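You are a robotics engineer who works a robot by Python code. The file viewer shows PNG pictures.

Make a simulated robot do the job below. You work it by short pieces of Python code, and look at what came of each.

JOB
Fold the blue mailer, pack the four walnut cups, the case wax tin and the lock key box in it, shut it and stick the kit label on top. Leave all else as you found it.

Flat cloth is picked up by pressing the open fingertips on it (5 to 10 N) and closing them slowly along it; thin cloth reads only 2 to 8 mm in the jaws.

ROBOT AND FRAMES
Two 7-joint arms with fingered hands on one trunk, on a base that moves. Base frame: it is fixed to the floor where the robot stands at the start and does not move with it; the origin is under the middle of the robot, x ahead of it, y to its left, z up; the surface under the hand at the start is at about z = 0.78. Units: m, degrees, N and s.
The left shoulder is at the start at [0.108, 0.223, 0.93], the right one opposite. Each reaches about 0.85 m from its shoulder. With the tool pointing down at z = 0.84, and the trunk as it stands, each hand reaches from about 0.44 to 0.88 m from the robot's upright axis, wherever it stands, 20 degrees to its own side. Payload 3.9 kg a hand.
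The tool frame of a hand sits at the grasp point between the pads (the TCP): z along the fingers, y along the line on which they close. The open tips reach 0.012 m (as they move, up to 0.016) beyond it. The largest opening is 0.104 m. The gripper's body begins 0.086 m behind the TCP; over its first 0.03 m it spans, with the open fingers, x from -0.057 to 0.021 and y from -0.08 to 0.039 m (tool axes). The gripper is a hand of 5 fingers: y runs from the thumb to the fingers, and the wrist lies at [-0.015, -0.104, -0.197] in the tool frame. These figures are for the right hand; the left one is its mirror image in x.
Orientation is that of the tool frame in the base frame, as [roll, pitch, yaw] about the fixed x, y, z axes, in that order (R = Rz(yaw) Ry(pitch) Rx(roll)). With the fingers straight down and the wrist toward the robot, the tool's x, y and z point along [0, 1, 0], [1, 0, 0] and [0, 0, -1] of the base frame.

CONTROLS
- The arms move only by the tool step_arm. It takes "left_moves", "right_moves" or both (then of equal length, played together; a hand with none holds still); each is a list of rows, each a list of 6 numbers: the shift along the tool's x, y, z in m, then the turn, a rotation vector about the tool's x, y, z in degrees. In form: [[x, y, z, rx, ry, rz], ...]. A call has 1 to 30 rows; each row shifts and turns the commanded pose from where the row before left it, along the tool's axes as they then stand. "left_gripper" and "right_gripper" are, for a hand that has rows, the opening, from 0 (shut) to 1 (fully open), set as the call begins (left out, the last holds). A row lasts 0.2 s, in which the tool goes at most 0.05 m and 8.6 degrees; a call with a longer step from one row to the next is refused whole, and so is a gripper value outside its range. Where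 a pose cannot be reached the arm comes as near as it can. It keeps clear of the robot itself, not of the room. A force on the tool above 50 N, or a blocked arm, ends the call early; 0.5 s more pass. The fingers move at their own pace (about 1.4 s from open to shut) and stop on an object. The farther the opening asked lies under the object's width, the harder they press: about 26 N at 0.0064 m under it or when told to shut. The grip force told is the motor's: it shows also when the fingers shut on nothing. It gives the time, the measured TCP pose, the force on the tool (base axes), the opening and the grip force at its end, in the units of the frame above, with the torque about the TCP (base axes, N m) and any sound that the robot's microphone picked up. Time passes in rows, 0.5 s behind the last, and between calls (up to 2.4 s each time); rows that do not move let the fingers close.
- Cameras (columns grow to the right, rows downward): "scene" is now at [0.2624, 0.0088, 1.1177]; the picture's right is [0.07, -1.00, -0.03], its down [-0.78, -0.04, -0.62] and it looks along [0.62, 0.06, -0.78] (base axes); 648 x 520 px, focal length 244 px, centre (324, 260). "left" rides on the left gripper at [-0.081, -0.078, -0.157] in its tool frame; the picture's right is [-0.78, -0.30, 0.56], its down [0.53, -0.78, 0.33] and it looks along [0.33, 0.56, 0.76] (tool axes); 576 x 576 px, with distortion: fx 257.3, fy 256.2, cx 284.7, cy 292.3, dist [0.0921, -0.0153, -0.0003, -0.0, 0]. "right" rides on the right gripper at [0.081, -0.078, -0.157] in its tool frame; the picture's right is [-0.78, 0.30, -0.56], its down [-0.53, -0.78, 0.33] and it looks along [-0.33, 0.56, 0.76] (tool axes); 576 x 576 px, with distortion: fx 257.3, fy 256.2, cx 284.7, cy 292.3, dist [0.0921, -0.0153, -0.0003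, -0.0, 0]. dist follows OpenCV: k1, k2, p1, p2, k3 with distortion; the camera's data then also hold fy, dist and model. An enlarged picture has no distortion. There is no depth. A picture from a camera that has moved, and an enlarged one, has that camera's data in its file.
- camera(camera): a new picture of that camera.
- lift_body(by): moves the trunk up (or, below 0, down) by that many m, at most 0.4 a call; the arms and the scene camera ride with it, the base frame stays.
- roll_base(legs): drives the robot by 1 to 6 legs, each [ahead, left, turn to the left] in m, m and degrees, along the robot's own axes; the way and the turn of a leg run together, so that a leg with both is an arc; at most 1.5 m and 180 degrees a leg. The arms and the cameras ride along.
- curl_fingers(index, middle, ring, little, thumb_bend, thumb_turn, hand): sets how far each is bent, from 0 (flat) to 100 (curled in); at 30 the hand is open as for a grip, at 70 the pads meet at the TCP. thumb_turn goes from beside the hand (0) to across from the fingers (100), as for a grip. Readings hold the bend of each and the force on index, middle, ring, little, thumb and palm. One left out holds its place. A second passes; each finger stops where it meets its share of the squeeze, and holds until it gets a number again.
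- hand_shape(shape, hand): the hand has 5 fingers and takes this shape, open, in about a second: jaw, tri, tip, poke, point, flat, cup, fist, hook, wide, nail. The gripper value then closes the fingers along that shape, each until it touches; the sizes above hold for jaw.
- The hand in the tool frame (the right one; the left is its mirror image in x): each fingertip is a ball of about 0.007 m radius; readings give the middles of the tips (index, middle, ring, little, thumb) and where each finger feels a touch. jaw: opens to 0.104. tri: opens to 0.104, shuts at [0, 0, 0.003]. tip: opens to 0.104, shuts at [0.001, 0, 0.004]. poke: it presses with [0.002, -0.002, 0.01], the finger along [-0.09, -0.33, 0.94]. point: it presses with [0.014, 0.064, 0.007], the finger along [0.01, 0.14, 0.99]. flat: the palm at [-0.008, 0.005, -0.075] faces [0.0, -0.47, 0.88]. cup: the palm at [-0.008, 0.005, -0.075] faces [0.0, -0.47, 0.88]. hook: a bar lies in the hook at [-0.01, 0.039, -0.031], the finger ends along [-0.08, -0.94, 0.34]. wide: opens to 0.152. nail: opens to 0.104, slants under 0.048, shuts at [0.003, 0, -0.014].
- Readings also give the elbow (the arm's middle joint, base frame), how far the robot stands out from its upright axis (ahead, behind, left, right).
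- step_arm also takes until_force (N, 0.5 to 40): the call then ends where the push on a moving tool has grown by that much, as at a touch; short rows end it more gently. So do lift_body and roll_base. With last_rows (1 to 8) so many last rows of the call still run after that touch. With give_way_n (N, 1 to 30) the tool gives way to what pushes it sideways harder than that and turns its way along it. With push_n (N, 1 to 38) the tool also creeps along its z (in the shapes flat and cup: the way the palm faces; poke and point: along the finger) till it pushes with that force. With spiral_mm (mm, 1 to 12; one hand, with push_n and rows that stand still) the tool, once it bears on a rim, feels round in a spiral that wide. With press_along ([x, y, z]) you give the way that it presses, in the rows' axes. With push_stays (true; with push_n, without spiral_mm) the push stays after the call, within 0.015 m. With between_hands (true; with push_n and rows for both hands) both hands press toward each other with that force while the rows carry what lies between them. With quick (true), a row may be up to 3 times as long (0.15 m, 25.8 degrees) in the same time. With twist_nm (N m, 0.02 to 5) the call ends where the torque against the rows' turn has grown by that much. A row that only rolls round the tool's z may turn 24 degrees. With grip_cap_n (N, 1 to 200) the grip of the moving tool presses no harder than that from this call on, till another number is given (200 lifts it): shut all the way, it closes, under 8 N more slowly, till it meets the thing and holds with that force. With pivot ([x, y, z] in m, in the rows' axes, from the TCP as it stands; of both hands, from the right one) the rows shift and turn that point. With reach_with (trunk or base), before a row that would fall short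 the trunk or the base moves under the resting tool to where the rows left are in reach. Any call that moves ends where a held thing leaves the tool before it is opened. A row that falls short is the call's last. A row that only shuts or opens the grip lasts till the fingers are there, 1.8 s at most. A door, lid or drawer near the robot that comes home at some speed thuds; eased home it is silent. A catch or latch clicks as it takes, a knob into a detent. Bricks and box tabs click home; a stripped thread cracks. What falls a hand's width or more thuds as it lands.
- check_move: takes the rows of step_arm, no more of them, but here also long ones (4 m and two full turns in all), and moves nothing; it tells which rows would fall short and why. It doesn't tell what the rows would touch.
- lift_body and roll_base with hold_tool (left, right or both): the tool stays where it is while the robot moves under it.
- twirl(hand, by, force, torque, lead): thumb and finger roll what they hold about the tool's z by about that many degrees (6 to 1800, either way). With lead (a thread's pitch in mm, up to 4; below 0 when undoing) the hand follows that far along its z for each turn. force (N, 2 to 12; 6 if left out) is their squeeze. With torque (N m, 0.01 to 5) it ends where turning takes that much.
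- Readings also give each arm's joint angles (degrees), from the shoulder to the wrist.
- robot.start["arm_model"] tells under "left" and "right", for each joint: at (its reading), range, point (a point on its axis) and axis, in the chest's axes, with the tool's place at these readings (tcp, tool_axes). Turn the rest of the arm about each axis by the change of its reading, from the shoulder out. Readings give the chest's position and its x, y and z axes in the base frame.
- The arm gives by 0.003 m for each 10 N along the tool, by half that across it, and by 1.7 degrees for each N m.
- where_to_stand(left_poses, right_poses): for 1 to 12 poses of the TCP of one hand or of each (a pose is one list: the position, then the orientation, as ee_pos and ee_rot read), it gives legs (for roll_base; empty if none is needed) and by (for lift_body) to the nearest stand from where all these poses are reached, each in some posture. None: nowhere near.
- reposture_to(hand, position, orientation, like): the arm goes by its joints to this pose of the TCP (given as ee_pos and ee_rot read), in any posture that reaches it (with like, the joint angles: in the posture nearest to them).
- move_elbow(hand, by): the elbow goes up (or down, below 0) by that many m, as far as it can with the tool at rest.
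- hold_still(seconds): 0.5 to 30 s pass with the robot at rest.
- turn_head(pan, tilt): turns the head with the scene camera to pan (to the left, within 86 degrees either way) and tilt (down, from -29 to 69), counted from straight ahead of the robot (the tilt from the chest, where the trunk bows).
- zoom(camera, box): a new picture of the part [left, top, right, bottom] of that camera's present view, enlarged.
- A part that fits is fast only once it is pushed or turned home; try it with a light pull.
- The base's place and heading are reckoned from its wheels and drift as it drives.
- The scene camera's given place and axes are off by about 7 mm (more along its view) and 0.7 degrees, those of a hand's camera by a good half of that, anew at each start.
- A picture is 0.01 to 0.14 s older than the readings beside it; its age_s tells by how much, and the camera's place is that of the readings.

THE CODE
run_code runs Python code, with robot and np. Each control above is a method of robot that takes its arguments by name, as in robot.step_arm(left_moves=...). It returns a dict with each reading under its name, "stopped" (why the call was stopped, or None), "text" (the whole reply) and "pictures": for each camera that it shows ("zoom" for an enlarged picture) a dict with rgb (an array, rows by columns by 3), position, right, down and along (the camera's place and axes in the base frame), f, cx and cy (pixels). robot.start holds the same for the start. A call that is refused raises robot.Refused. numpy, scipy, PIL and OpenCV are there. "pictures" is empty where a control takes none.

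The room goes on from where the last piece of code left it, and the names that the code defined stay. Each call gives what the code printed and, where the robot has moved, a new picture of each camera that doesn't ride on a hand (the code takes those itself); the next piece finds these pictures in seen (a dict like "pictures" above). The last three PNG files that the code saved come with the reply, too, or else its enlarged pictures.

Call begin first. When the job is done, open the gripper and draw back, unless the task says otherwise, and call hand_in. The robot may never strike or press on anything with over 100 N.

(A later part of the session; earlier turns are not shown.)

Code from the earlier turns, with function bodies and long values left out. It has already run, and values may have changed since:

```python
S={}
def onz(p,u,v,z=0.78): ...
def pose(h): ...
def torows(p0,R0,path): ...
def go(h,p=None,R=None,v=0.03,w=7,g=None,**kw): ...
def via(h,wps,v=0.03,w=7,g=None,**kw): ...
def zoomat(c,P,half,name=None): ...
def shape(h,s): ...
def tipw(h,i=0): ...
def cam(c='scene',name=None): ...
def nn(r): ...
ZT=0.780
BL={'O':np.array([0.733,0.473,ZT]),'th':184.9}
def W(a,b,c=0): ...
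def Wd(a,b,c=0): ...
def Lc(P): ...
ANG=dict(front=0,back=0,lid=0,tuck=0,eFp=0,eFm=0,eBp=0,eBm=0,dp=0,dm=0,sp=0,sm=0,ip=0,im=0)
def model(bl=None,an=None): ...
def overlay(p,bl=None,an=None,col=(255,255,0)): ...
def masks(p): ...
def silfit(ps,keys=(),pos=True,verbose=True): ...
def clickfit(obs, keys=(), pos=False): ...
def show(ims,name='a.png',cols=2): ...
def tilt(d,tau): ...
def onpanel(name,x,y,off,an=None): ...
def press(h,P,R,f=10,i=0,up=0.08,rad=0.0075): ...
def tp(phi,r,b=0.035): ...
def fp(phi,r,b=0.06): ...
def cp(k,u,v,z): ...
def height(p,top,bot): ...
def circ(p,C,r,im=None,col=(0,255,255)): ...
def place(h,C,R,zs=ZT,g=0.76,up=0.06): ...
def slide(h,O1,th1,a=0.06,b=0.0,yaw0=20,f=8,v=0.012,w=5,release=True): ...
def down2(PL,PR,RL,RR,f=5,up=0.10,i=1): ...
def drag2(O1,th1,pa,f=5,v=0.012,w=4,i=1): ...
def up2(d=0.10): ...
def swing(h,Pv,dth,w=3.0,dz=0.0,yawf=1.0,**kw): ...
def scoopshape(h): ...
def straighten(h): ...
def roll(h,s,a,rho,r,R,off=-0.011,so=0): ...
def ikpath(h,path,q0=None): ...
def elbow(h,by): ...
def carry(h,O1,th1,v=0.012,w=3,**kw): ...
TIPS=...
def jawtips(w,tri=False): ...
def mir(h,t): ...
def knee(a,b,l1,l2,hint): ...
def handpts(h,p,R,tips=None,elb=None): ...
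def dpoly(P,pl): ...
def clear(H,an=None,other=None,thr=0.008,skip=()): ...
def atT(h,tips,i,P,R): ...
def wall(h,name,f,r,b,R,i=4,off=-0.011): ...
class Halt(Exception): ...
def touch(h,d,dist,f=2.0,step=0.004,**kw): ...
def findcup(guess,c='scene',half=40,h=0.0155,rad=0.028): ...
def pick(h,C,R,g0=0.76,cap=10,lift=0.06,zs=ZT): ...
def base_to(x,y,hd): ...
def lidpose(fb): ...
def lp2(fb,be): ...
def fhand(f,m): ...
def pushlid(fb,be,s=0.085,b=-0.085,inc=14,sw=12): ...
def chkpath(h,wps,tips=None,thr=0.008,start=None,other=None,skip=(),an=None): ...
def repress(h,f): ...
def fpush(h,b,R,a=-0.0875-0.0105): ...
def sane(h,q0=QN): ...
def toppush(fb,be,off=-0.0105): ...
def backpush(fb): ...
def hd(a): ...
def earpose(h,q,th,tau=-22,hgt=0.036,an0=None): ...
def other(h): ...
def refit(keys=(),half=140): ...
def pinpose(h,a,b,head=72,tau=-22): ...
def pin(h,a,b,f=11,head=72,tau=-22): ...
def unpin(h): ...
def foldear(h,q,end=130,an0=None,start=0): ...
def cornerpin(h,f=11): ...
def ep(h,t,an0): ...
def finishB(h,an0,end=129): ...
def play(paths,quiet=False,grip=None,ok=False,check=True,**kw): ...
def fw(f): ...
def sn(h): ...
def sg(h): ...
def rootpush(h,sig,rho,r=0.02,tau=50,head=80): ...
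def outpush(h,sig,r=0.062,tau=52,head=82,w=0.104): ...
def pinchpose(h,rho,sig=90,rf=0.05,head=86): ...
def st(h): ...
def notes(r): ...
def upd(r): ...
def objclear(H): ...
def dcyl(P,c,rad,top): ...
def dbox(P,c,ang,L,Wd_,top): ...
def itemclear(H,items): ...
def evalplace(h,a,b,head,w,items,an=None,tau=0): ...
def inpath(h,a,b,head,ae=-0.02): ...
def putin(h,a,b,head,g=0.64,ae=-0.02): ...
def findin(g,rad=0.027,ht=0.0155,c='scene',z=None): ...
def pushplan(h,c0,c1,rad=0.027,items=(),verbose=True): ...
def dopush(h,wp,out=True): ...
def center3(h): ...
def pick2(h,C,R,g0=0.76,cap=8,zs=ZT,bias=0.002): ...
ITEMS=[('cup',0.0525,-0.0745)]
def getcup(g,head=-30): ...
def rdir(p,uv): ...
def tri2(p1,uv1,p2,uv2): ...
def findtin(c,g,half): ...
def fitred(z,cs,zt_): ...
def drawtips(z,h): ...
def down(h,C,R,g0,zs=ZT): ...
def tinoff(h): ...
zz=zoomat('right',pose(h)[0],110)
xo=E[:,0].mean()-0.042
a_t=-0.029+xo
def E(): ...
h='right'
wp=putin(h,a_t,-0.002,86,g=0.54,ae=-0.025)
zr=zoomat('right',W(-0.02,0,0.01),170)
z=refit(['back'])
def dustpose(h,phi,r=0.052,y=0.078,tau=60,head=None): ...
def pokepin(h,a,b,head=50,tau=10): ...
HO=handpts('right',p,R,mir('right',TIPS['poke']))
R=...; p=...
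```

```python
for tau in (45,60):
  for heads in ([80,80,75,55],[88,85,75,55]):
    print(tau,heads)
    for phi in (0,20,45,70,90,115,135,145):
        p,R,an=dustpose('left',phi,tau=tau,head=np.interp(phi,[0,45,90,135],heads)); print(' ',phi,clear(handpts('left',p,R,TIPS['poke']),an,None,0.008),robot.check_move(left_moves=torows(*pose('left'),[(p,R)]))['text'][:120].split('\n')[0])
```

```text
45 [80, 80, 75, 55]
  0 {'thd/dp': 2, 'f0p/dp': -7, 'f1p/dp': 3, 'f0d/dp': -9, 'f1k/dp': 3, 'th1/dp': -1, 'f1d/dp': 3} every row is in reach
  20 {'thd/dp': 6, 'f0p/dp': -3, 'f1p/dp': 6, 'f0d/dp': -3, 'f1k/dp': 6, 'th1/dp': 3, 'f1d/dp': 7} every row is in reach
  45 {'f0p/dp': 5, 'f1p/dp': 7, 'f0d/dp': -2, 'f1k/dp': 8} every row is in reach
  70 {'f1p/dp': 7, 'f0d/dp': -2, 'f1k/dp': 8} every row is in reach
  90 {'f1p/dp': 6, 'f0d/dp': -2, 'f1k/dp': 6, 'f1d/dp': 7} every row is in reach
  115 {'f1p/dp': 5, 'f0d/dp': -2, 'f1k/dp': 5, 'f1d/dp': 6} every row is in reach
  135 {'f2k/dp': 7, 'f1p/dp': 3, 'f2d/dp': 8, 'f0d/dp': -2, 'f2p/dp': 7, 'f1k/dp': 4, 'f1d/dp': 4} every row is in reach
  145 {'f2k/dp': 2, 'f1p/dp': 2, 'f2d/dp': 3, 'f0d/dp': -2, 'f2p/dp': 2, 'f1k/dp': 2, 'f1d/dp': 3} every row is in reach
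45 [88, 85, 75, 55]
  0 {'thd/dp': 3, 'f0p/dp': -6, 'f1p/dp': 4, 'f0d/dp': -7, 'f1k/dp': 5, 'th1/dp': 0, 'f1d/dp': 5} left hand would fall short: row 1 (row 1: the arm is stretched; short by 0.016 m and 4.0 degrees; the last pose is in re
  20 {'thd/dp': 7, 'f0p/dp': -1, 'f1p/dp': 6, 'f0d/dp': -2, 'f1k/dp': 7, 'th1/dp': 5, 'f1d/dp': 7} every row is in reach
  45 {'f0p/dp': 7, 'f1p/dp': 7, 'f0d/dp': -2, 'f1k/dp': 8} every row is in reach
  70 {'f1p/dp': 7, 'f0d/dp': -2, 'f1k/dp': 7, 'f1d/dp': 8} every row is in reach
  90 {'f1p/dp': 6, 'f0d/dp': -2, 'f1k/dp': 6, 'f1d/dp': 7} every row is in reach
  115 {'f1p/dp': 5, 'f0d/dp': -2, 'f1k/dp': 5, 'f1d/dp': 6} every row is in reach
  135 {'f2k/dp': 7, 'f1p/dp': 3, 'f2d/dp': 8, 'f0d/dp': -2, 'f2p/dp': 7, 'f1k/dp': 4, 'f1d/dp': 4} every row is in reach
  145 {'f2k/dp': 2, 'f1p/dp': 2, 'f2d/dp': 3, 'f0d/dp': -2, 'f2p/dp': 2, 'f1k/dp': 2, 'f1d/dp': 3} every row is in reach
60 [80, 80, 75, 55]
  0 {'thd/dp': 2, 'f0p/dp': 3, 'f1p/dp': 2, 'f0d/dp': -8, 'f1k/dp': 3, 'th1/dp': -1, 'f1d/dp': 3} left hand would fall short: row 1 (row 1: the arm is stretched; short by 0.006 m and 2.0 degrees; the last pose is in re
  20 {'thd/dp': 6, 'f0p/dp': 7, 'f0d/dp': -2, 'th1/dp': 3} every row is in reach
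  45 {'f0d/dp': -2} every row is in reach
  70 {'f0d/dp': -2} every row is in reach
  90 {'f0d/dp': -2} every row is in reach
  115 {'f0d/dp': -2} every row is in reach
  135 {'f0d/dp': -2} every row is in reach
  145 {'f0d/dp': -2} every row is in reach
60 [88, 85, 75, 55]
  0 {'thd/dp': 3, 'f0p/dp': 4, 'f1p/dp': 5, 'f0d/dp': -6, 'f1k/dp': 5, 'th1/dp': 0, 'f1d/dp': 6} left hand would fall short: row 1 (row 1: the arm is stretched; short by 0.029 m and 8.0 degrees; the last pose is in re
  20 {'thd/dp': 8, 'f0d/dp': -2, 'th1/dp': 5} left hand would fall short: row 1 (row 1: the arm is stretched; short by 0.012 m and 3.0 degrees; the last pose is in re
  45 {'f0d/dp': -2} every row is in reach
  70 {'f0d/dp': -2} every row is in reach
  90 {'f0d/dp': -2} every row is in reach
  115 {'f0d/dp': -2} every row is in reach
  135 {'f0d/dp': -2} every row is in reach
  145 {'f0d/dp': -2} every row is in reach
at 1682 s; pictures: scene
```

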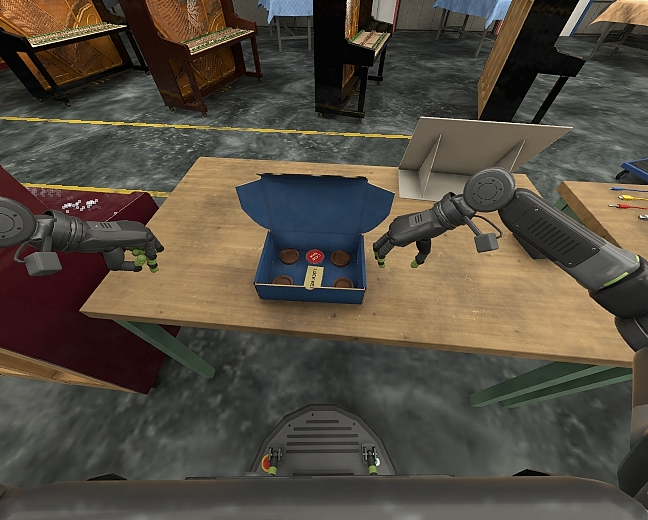

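```python
shape('right','poke')
go('right',W(-0.05,-0.30,0.15),tilt(hd(55),5),quiet=True); go('left',W(-0.05,0.30,0.15),tilt(hd(-55),5),quiet=True)
base_to(0.135,0.555,-4.5)
print(S['robot x, y, heading'],S['stands out'],S['chest position'],S['left_joint angles'],S['right_joint angles'])
z=refit(['back','tuck'],150); show([overlay(z)])
```

```text
base [0.132, 0.5499, -4.9] None
[0.132, 0.5499, -4.9] [0.531, 0.392, 0.58, 0.61] [0.1237, 0.5535, 1.1402] [40.3, 60.9, -19.9, 97.4, 94.7, -78.9, -38.9] [57.8, 76.2, -53.0, 115.1, 96.1, -54.5, -19.2]
O [0.5744 0.523  0.78  ] th 355.18 {'back': np.float64(88.1), 'tuck': np.float64(66.3)}
at 1689 s; pictures: scene, a.png
```

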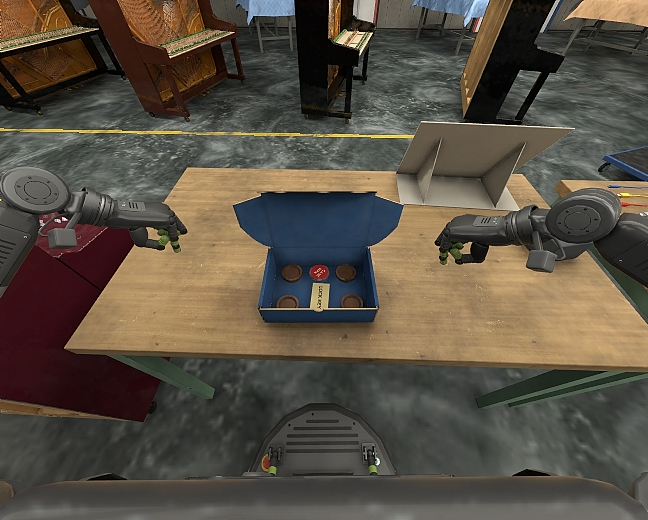

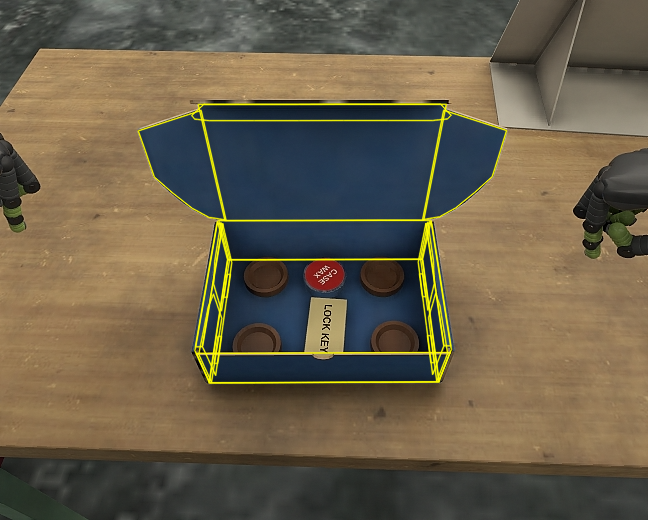

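```python
ANG['tuck']=58
def P3(a,b,c): q=W(a,b,0); q[2]=ZT+c; return q
def dopin(h,a,b,f=10,head=60,tau=0):
    s=sg(h); p,R=pokepin(h,a,b,head,tau)
    wp=[(P3(-0.04,s*0.2,0.135),R),(P3(-0.02,b,0.125),R),(P3(-0.01,b,0.07),R),(p+[0,0,0.03],R),(p+[0,0,0.007],R)]
    print(chkpath(h,wp,tips=TIPS['poke'],thr=0.006,skip=[('f0d','bottom'),('f0d','table')]))
    via(h,wp[:3],quiet=True); via(h,wp[3:],v=0.01,quiet=True,until_force=5); touch(h,[0,0,-1],0.015,2.0,0.002,quiet=True); repress(h,f); print(np.round(Lc(tipw(h,0)),4),S[h+'_finger forces'])
def undopin(h):
    s=sg(h); p,R=pose(h); L=Lc(p); via(h,[(p+[0,0,0.03],R),(P3(-0.015,L[1],0.075),R),(P3(-0.03,L[1],0.13),R),(P3(-0.06,s*0.28,0.15),R)],quiet=True,v=0.02)
dopin('right',0.004,-0.05)
def dustpose(h,phi,r=0.052,y=0.078,tau=60,head=None):
    s=sg(h); an={'d'+sn(h):phi}; head=np.interp(phi,[0,45,90,135],[90,88,75,55]) if head is None else head
    R=tilt(hd(-s*head),tau); return atT(h,TIPS['poke'],0,onpanel('d'+sn(h),r,y,-0.0088,an),R),R,an
h='left'
p,R,an=dustpose(h,0,tau=55)
wp=[(p+Wd(-0.06,0.12,0.0),R),(p+Wd(0.02,0.07,0.0),R),(p+Wd(0.02,0.0,0.0),R)]
print(chkpath(h,wp,tips=TIPS['poke'],thr=0.008))
via(h,wp[:2],quiet=True); via(h,wp[2:],v=0.012,until_force=5,quiet=True)
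z=zoomat('scene',W(0.06,0.14,0.13),80); show([overlay(z),overlay(cam('left'))]); print(S['left_joint angles'])
```

```text
{}
right t=1696.0 pos=[0.5758, 0.4724, 0.7933] err=[-0.5  0.4  7.7]mm 0.0deg F=[-0.4, -0.1, 1.3] w=0.0 ff=[1.5, 0.0, 0.0, 0.1, 0.0, 0.0] touch=[[0.0051, 0.0043, 0.0109], None, None, None, None]
  NOTE: ["stopped in row 5 (right hand): the force on the tool changed by as much as was asked; the commanded pose now lies on the row's line, as far along as the tool got"]
[1.9, 1.8, 9.8]
[ 0.0042 -0.049   0.0121] [10.4, 0.0, 0.0, 0.0, 0.1, 0.0]
{}
[57.0, 24.7, -17.8, 41.8, 121.2, -97.3, -86.9]
at 1704 s; pictures: scene, a.png
```

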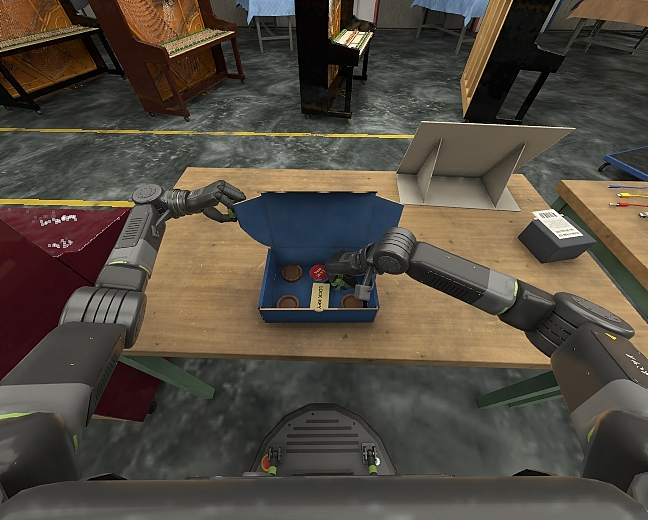

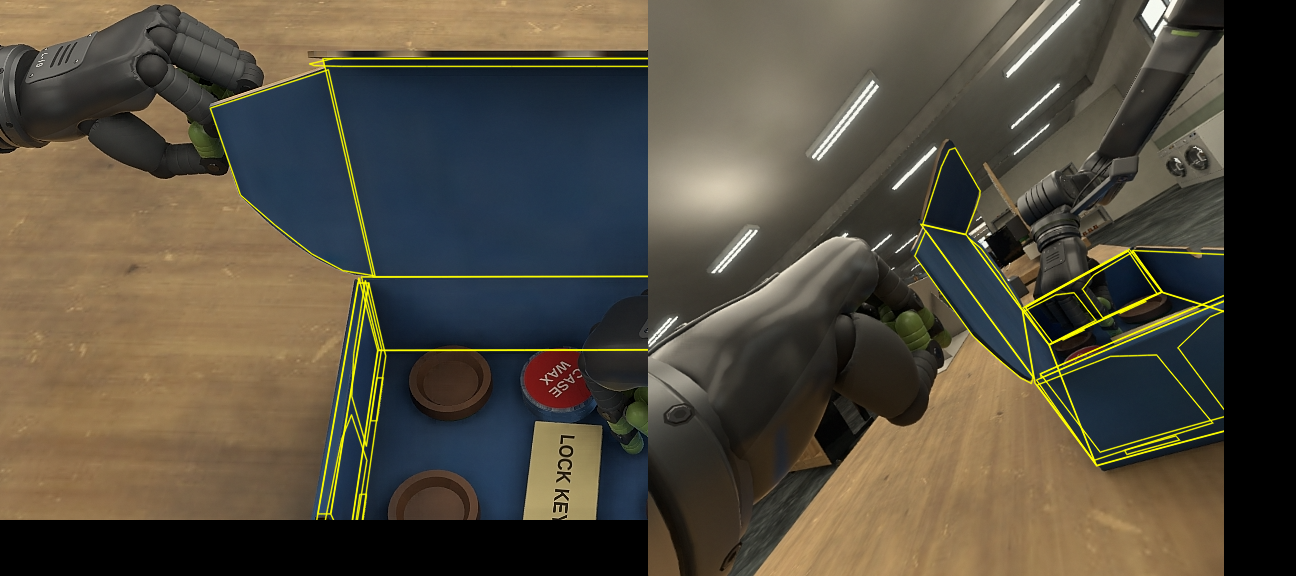

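```python
h='left'
wp=[dustpose(h,f,tau=np.interp(f,[0,30],[55,60]))[:2] for f in (0,15,30,45,60)]
via(h,wp,v=0.008,until_force=6); print(S[h+'_finger forces'])
a=dict(ANG);a['dp']=60
z=zoomat('scene',W(0.06,0.10,0.13),80); l=cam('left'); show([z,overlay(z,an=a),l,overlay(l,an=a)])
```

```text
left t=1707.9 pos=[0.6423, 0.6768, 0.9417] err=[1.2 1.  0.7]mm 0.3deg F=[2.8, 2.8, -0.1] w=0.0 ff=[3.9, 0.1, 0.0, 0.0, 0.0, 0.0] touch=[[-0.0072, 0.0019, 0.0046], None, None, None, None]
[3.9, 0.1, 0.0, 0.0, 0.0, 0.0]
at 1708 s; pictures: scene, a.png
```

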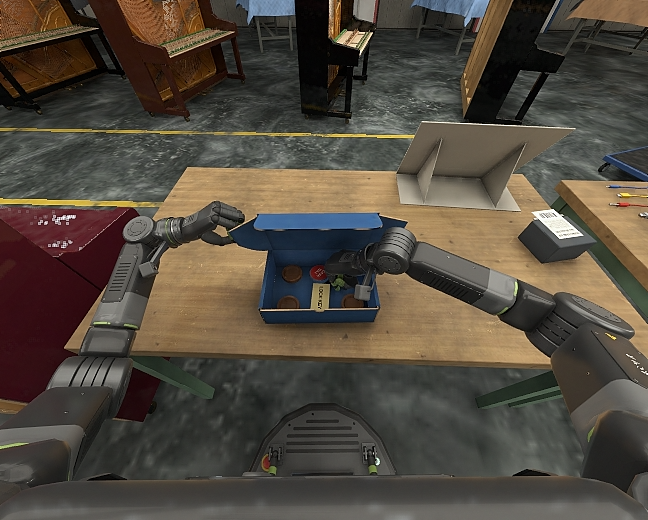

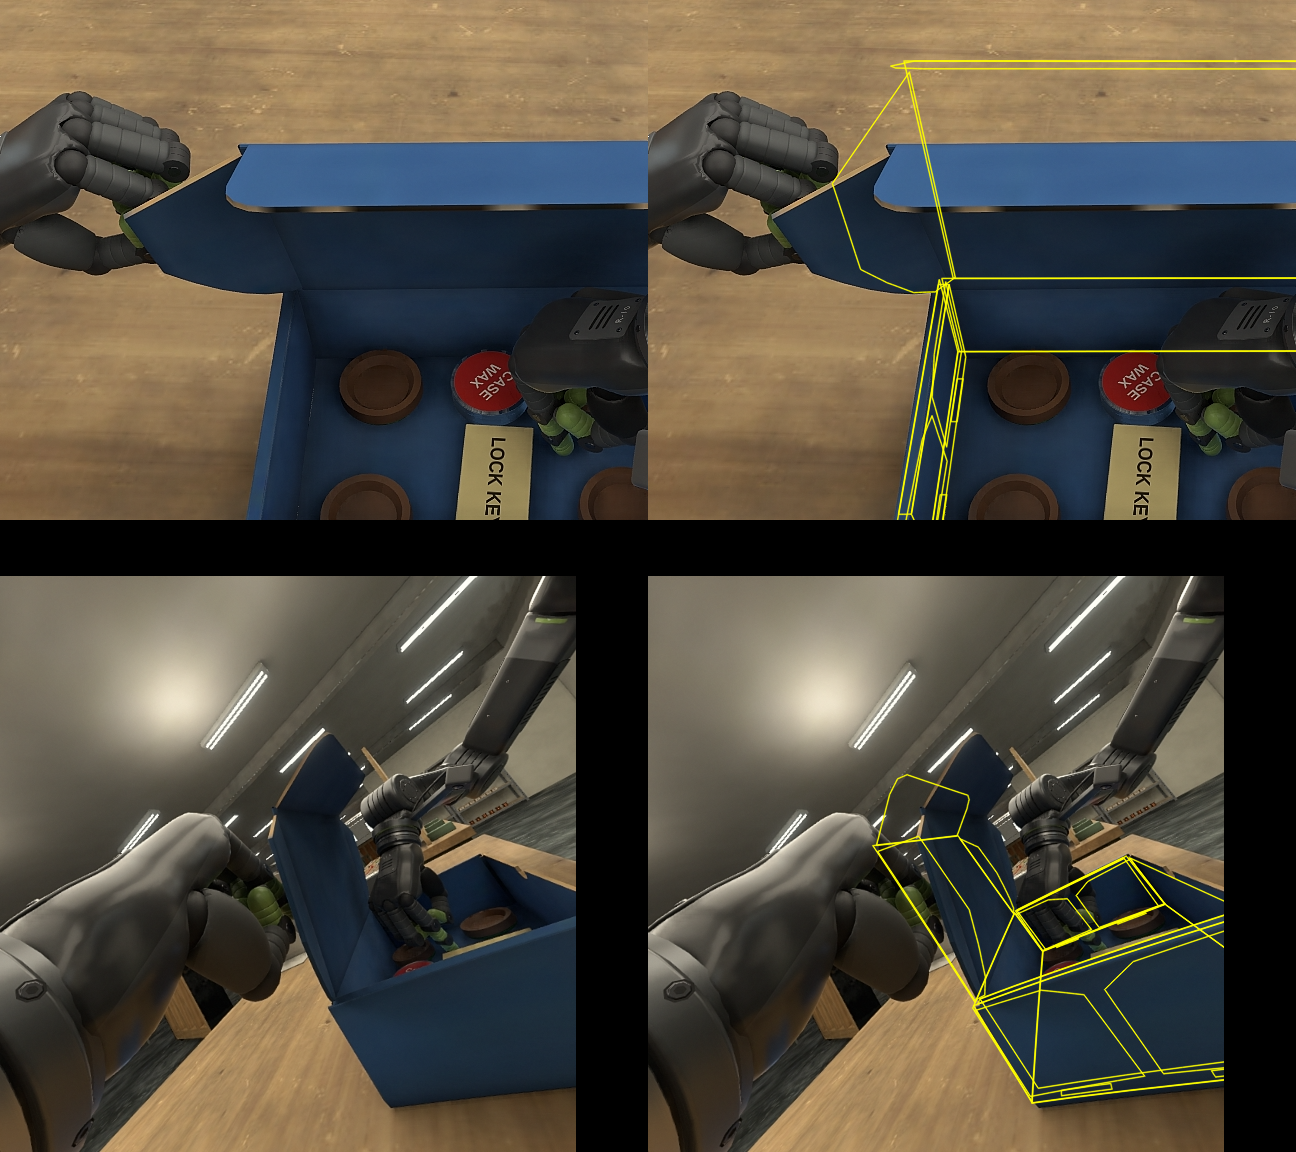

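```python
h='left'
ANG['lid']=22;ANG['dp']=20;ANG['back']=90
z0=zoomat('scene',W(0.03,0,0.08),150); silfit([z0],['lid','dp']); o0=overlay(z0); print(np.round(Lc(tipw(h,0)),4))
p,R=pose(h); via(h,[(p+Wd(0.02,0.01,0),R),(p+Wd(0.055,0.03,0),R)],v=0.008,quiet=True)
ANG['lid']=5;ANG['dp']=5
z=zoomat('scene',W(0.03,0,0.08),150); silfit([z],['lid','dp']); show([o0,overlay(z),overlay(cam('left'))]); print(S['right_wrist_force'])
```

```text
O [0.5737 0.5243 0.78  ] th 355.34 {'lid': np.float64(16.6), 'dp': np.float64(22.4)}
[0.0541 0.1524 0.1627]
O [0.5737 0.5238 0.78  ] th 355.65 {'lid': np.float64(4.3), 'dp': np.float64(8.2)}
[-2.6, -0.8, 8.4]
at 1710 s; pictures: scene, a.png
```

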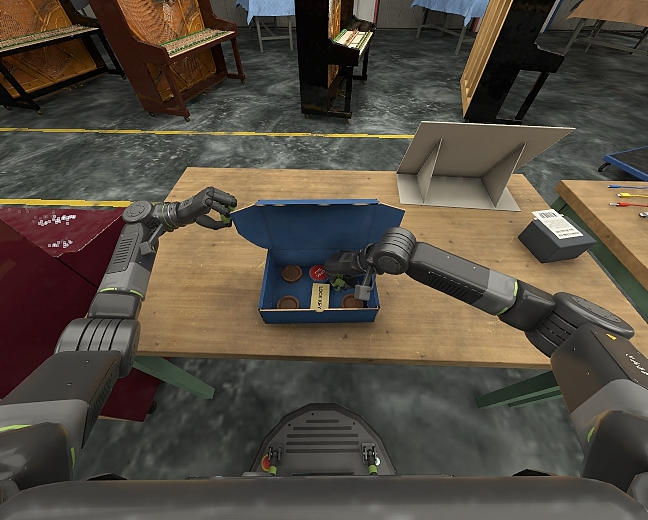

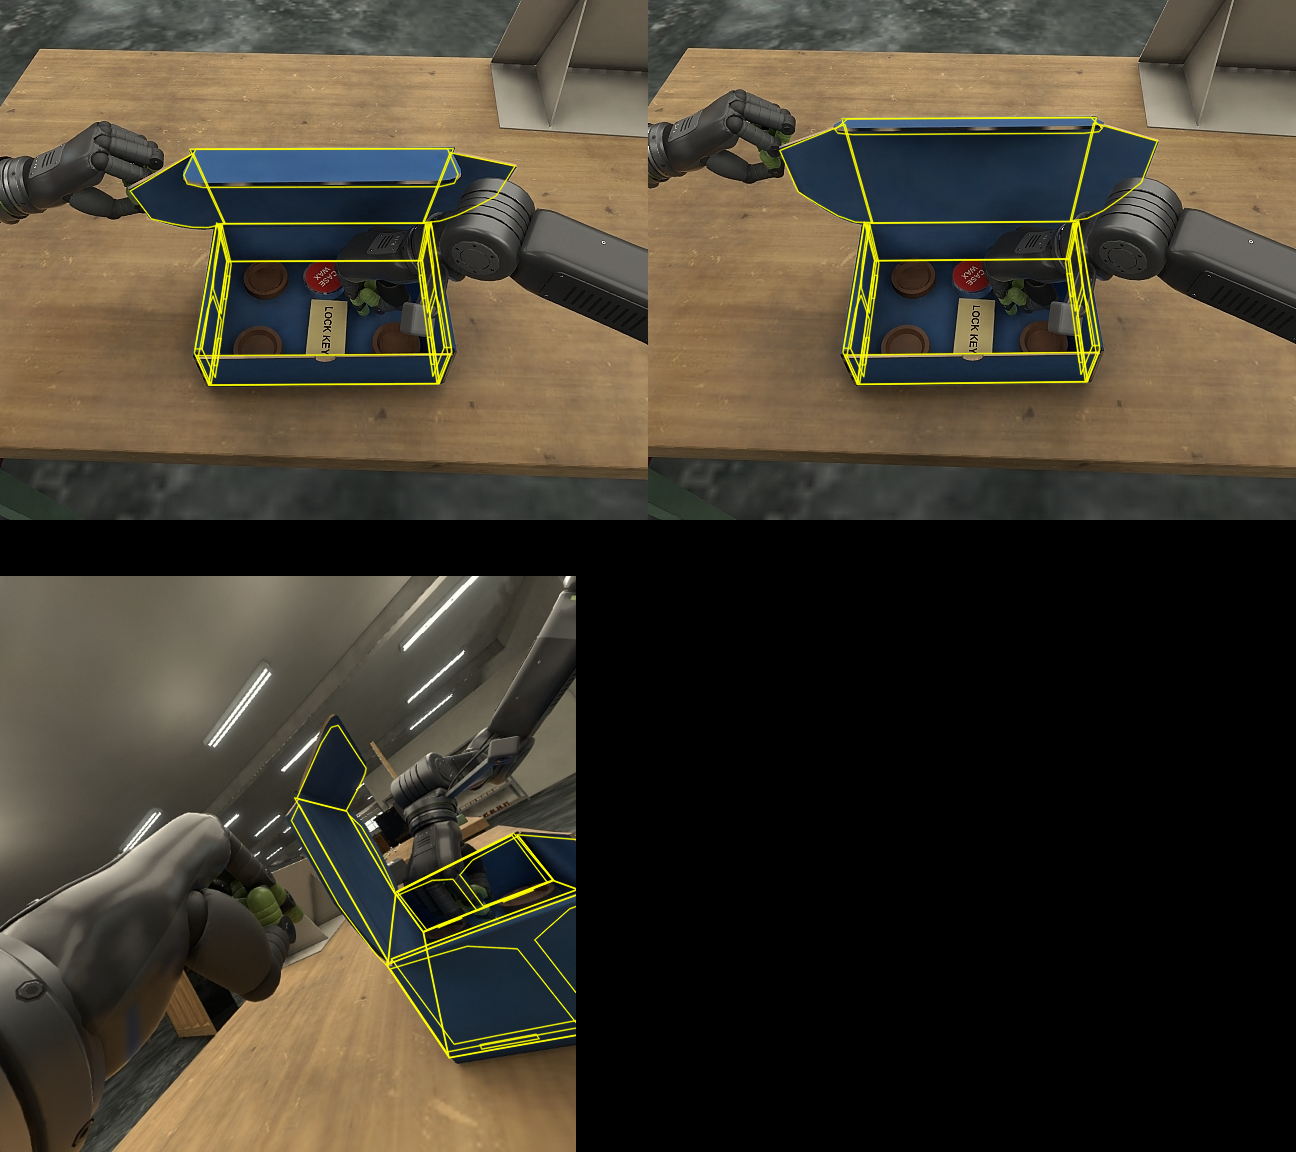

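```python
def dustpose(h,phi,lam,r=0.058,y=0.074,tau=60,head=None):
    s=sg(h); an={'d'+sn(h):phi,'lid':lam}; head=np.interp(phi,[0,45,90,135],[90,88,75,55]) if head is None else head
    R=tilt(hd(-s*head),tau); return atT(h,TIPS['poke'],0,onpanel('d'+sn(h),r,y,-0.0088,an),R),R,an
def flapxy(h):
    o,u,v,n=model()[1]['d'+sn(h)]; q=tipw(h,0)-o; return np.round([q@u,q@v,q@n],4)
def duststep(h,phi,lam,**k):
    p,R,an=dustpose(h,phi,lam,**k); go(h,p,R,v=0.007,w=5,until_force=7,quiet=True)
    ANG['d'+sn(h)]=phi; ANG['lid']=lam
    z=zoomat('scene',W(0.03,0,0.08),150); silfit([z],['lid','d'+sn(h)],pos=False); print('  ',phi,flapxy(h),S[h+'_finger forces'],S[h+'_wrist_force']); return z
h='left'; repress('right',12)
p,R,an=dustpose(h,0,0,tau=55); go(h,p+Wd(0.003,0,0),R,v=0.01,quiet=True)
z=duststep(h,22,10); z=duststep(h,38,ANG['lid']+1); z=duststep(h,54,ANG['lid'])
show([z,overlay(z),overlay(cam('left'))])
```

```text
[-4.5, -1.6, 11.9]
O [0.5737 0.5238 0.78  ] th 355.65 {'lid': np.float64(10.4), 'dp': np.float64(19.1)}
   22 [ 0.0577  0.0744 -0.0069] [2.0, 0.0, 0.0, 0.0, 0.1, 0.0] [2.2, -1.1, -0.4]
O [0.5737 0.5238 0.78  ] th 355.65 {'lid': np.float64(13.8), 'dp': np.float64(34.9)}
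   38 [ 0.0579  0.0755 -0.009 ] [3.1, 0.0, 0.0, 0.0, 0.0, 0.0] [3.3, 1.8, -0.5]
O [0.5737 0.5238 0.78  ] th 355.65 {'lid': np.float64(14.5), 'dp': np.float64(54.1)}
   54 [ 0.058   0.0753 -0.0102] [2.6, 0.1, 0.0, 0.0, 0.0, 0.0] [3.1, 1.6, 0.4]
at 1717 s; pictures: scene, a.png
```

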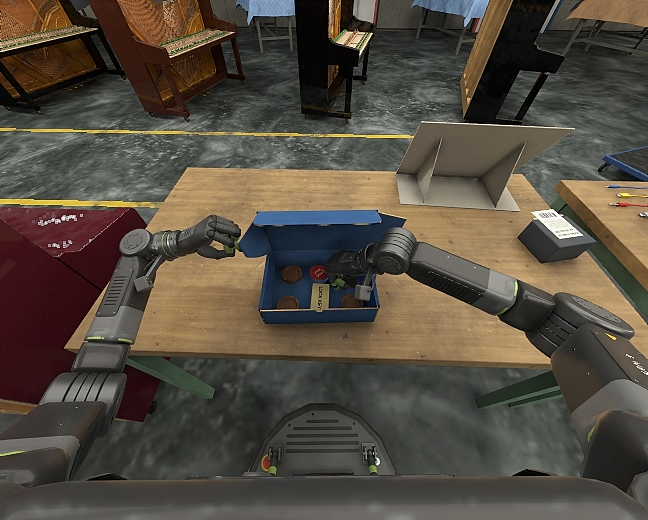

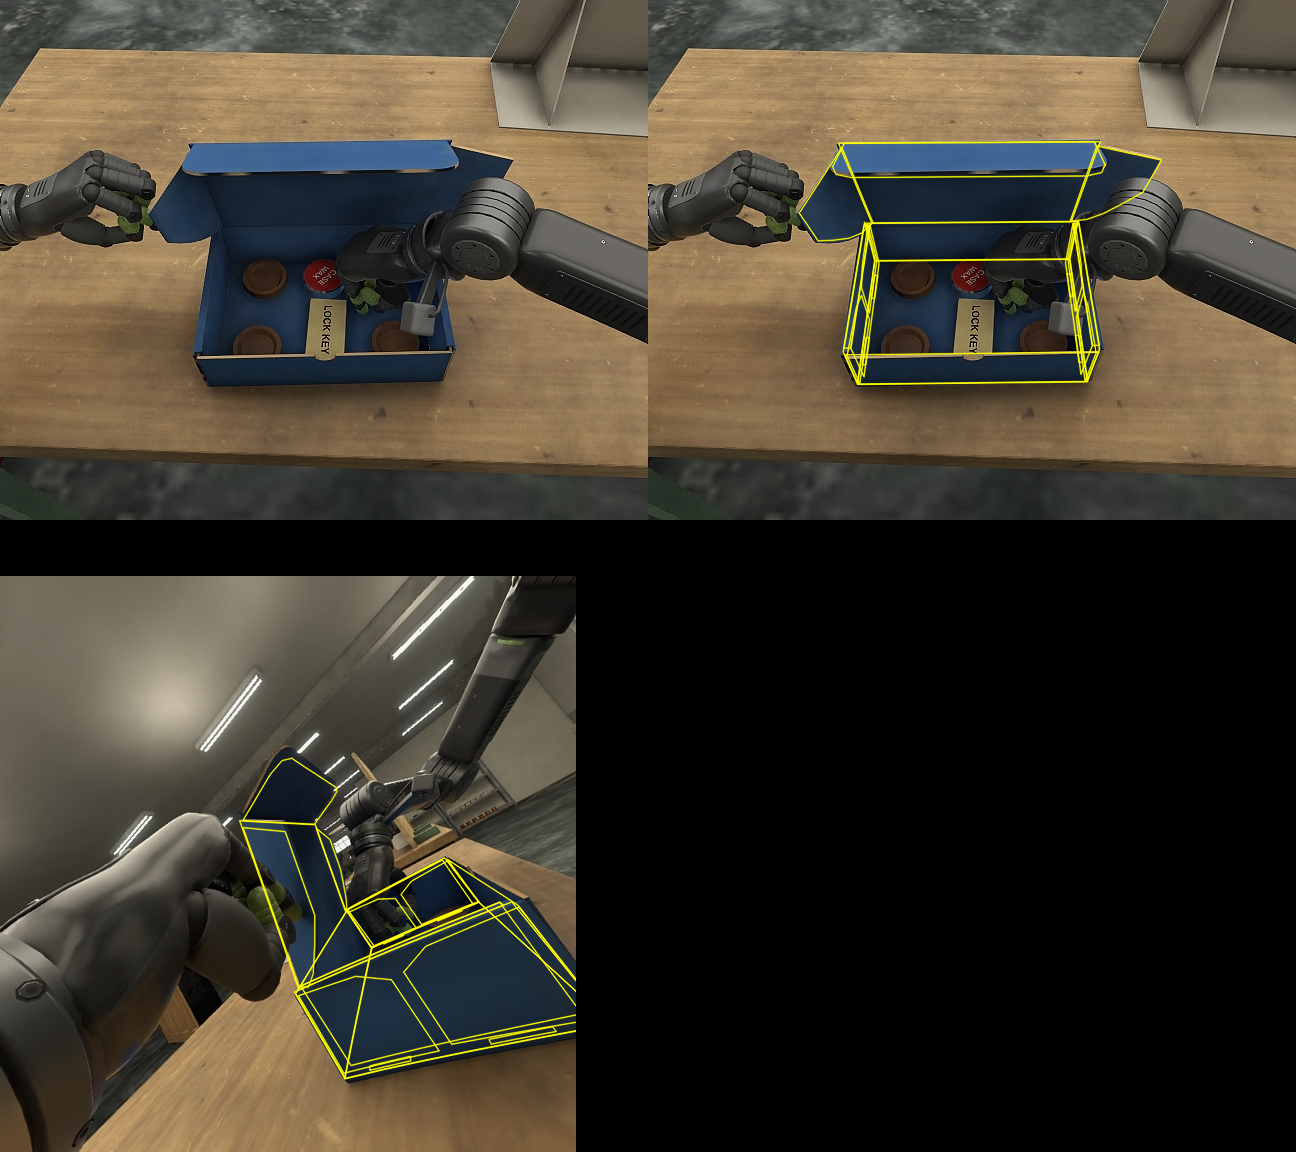

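```python
def phifrom(h):
    o,u,v,n=model(None,dict(ANG,**{'d'+sn(h):0}))[1]['d'+sn(h)]; q=tipw(h,0)-o; x,y=q@u,q@n; return np.degrees(np.arctan2(y,x)+np.arcsin(0.009/np.hypot(x,y)))
def duststep2(h,phi,lam,**k):
    p,R,an=dustpose(h,phi,lam,**k); go(h,p,R,v=0.007,w=5,until_force=7,quiet=True)
    ANG['d'+sn(h)]=phi; ANG['lid']=lam
    z=zoomat('scene',W(0.03,0,0.08),150); silfit([z],['lid'],pos=False,verbose=False); ANG['d'+sn(h)]=phifrom(h); print('  ',phi,'lid',round(ANG['lid'],1),'phi',round(ANG['d'+sn(h)],1),flapxy(h),S[h+'_finger forces'],S[h+'_wrist_force']); return z
h='left'
for phi,r in ((70,0.055),(85,0.052),(100,0.05),(115,0.05),(130,0.05)):
    z=duststep2(h,phi,ANG['lid']-2.5,r=r,y=0.08)
show([z,overlay(z),overlay(cam('left')),overlay(cam('right'))])
```

```text
70 lid 7.9 phi 73.8 [ 0.0593  0.0786 -0.009 ] [2.1, 0.0, 0.0, 0.0, 0.0, 0.1] [1.0, 2.2, -0.9]
   85 lid 1.9 phi 84.9 [ 0.0563  0.077  -0.009 ] [2.0, 0.1, 0.0, 0.1, 0.1, 0.0] [1.0, 1.7, -0.6]
   100 lid -1.2 phi 99.8 [ 0.0511  0.08   -0.009 ] [1.7, 0.1, 0.0, 0.1, 0.0, 0.0] [-0.2, 2.0, 0.6]
   115 lid 0.0 phi 107.1 [ 0.0496  0.0775 -0.009 ] [1.8, 0.1, 0.0, 0.1, 0.0, 0.0] [-0.6, 1.4, -0.2]
   130 lid 0.5 phi 127.5 [ 0.0475  0.0778 -0.009 ] [2.8, 0.1, 0.1, 0.0, 0.0, 0.0] [-0.9, 3.3, -0.2]
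at 1723 s; pictures: scene, a.png
```

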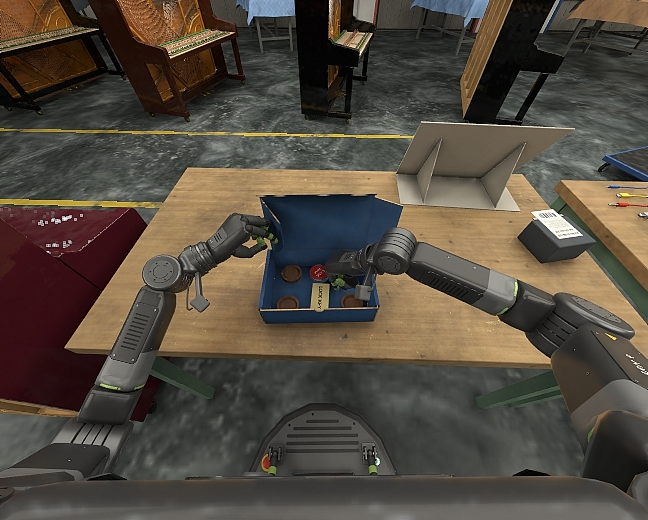

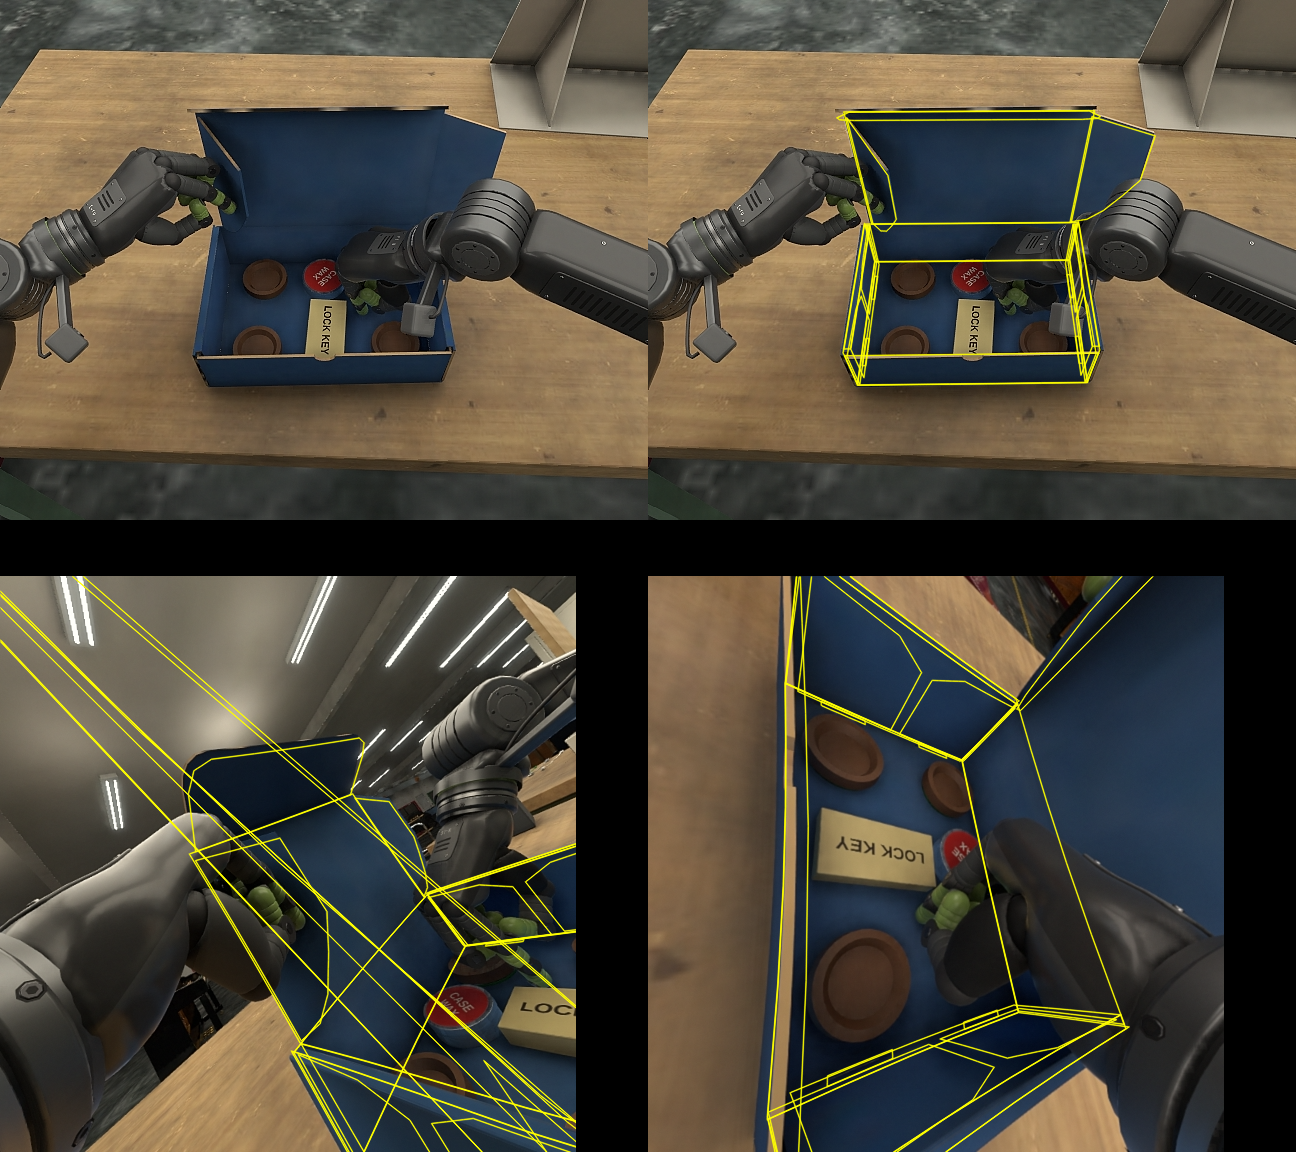

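```python
h='left'
wp=[dustpose(h,f,0,r=0.05,y=0.08,head=62)[:2] for f in (110,90,70)]; p,R=wp[-1]
via(h,wp+[(p+Wd(-0.01,0.03,0),R)],v=0.01,quiet=True)
ANG['dp']=82; ANG['lid']=1
z=zoomat('scene',W(0.03,0,0.08),150); silfit([z],['lid','dp'],pos=False)
z2=zoomat('scene',W(0.05,0.12,0.17),50)
show([z2,overlay(z2)])
```

```text
O [0.5737 0.5238 0.78  ] th 355.65 {'lid': np.float64(0.2), 'dp': np.float64(83.5)}
at 1726 s; pictures: scene, a.png
```

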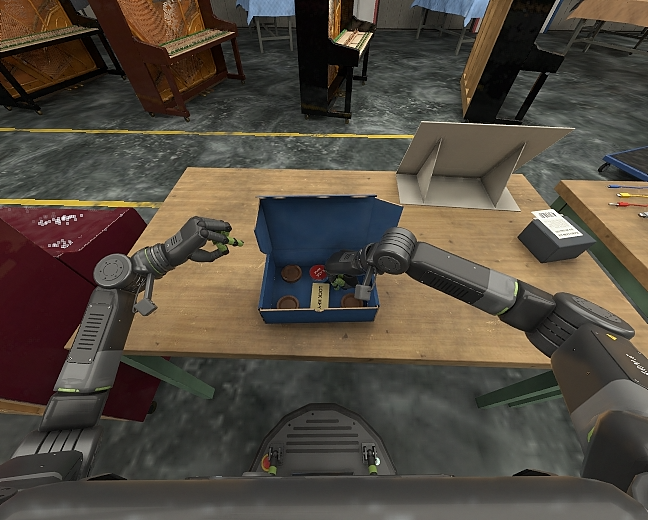

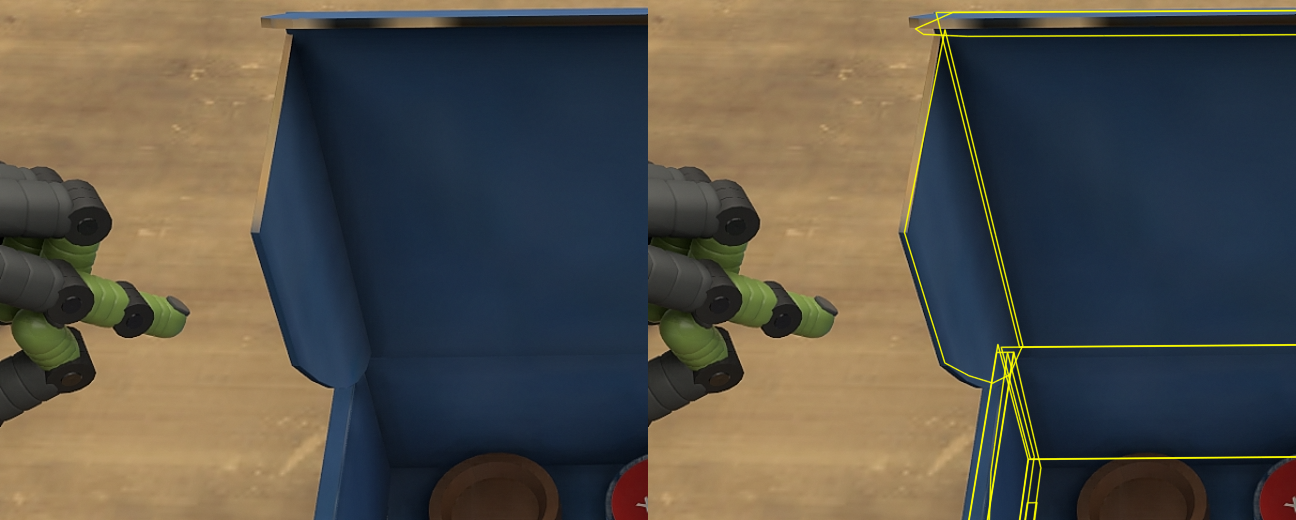

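```python
h='left'
wp=[dustpose(h,f,0,r=0.05,y=0.08)[:2] for f in (80,100,115,130)]+[dustpose(h,143,-1,r=0.05,y=0.08,head=50)[:2]]
via(h,wp,v=0.008,until_force=7,quiet=True); ANG['lid']=-1; print(phifrom(h),S[h+'_finger forces'])
z0=zoomat('scene',W(0.05,0.12,0.17),50)
wp=[dustpose(h,f,0,r=0.05,y=0.08,head=60)[:2] for f in (125,105,80)]; p,R=wp[-1]
via(h,wp+[(p+Wd(-0.01,0.03,0),R)],v=0.01,quiet=True)
ANG['dp']=95; ANG['lid']=0
z=zoomat('scene',W(0.03,0,0.08),150); silfit([z],['lid','dp'],pos=False)
z2=zoomat('scene',W(0.05,0.12,0.17),50)
show([z0,z2,overlay(z2)],cols=3)
```

```text
141.851528525248 [2.5, 0.0, 0.0, 0.0, 0.0, 0.0]
O [0.5737 0.5238 0.78  ] th 355.65 {'lid': np.float64(-0.8), 'dp': np.float64(94.0)}
at 1733 s; pictures: scene, a.png
```

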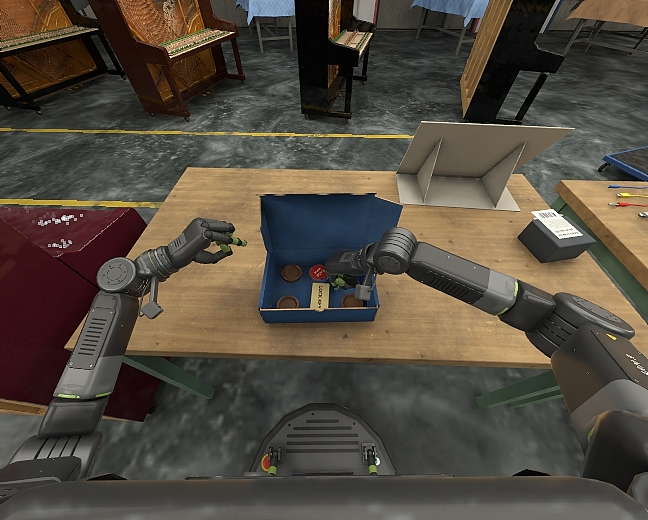

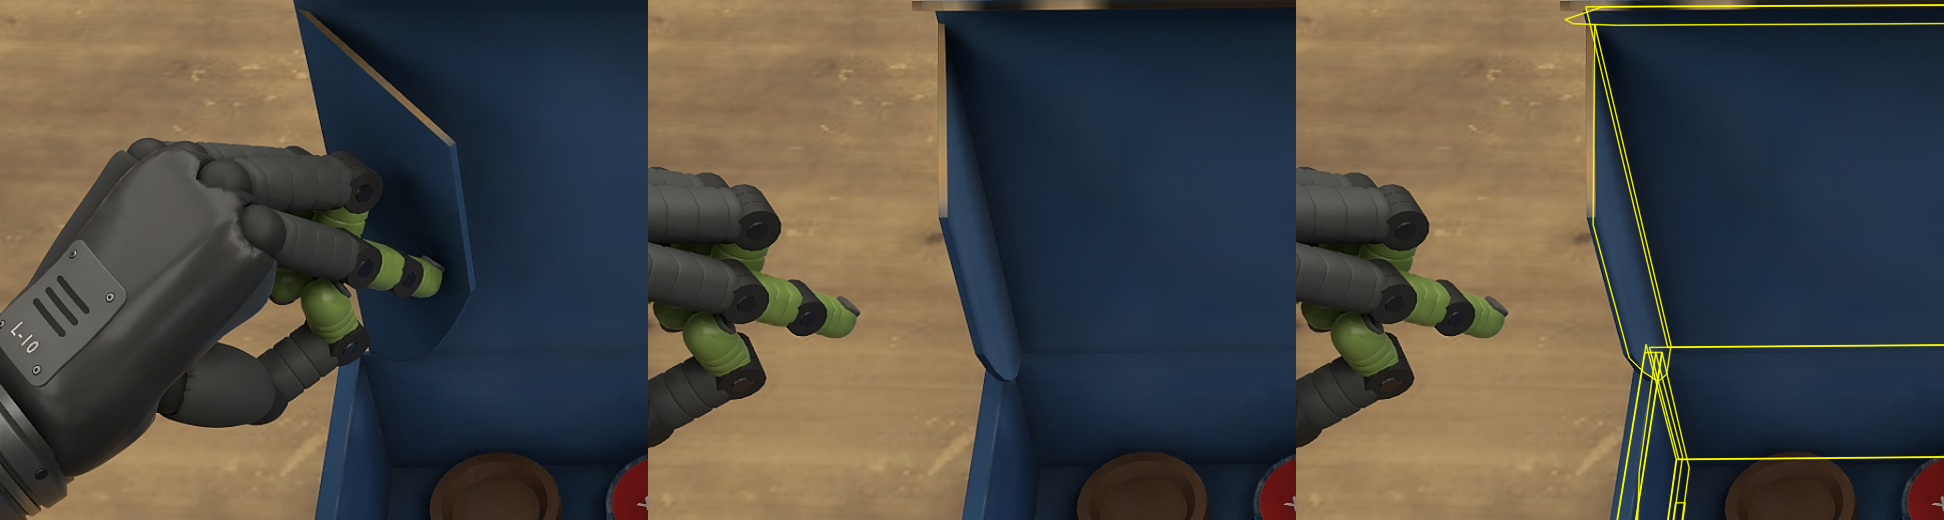

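```python
p,R=pose('left'); go('left',P3(-0.06,0.28,0.16),tilt(hd(-45),10),quiet=True)
undopin('right')
for head in (15,30,45,60):
    p,R=pokepin('left',0.002,0.047,head,0); H=handpts('left',p,R,TIPS['poke'])
    print(head,[{k:v for k,v in clear(H,{'lid':l},None,0.02).items() if 'bottom' not in k and 'table' not in k} for l in (0,17)],round(itemclear(H,ITEMS)*1000),robot.check_move(left_moves=torows(*pose('left'),[(p,R)]))['text'][:22])
z=zoomat('scene',W(0.03,0,0.08),150); silfit([z],['lid']); show([overlay(z)])
```

```text
15 [{'palm/dp': 19}, {'palm/dp': 7}] 10 every row is in reach

30 [{'palm/dp': 14}, {'palm/lid': 19, 'palm/dp': -3, 'wrist/dp': 4}] 9 every row is in reach

45 [{'palm/dp': 3, 'wrist/dp': 13}, {'palm/lid': 14, 'f3p/lid': 17, 'palm/dp': -13, 'wrist/dp': -13, 'wrist/tuck': 15}] 8 every row is in reach

60 [{'palm/dp': -10, 'wrist/dp': -4}, {'palm/lid': 12, 'f3p/lid': 14, 'cam/dp': 8, 'palm/dp': -11, 'wrist/dp': -31, 'wrist/tuck': 10}] 9 every row is in reach

O [0.5741 0.5236 0.78  ] th 356.16 {'lid': np.float64(-0.1)}
at 1740 s; pictures: scene, a.png
```

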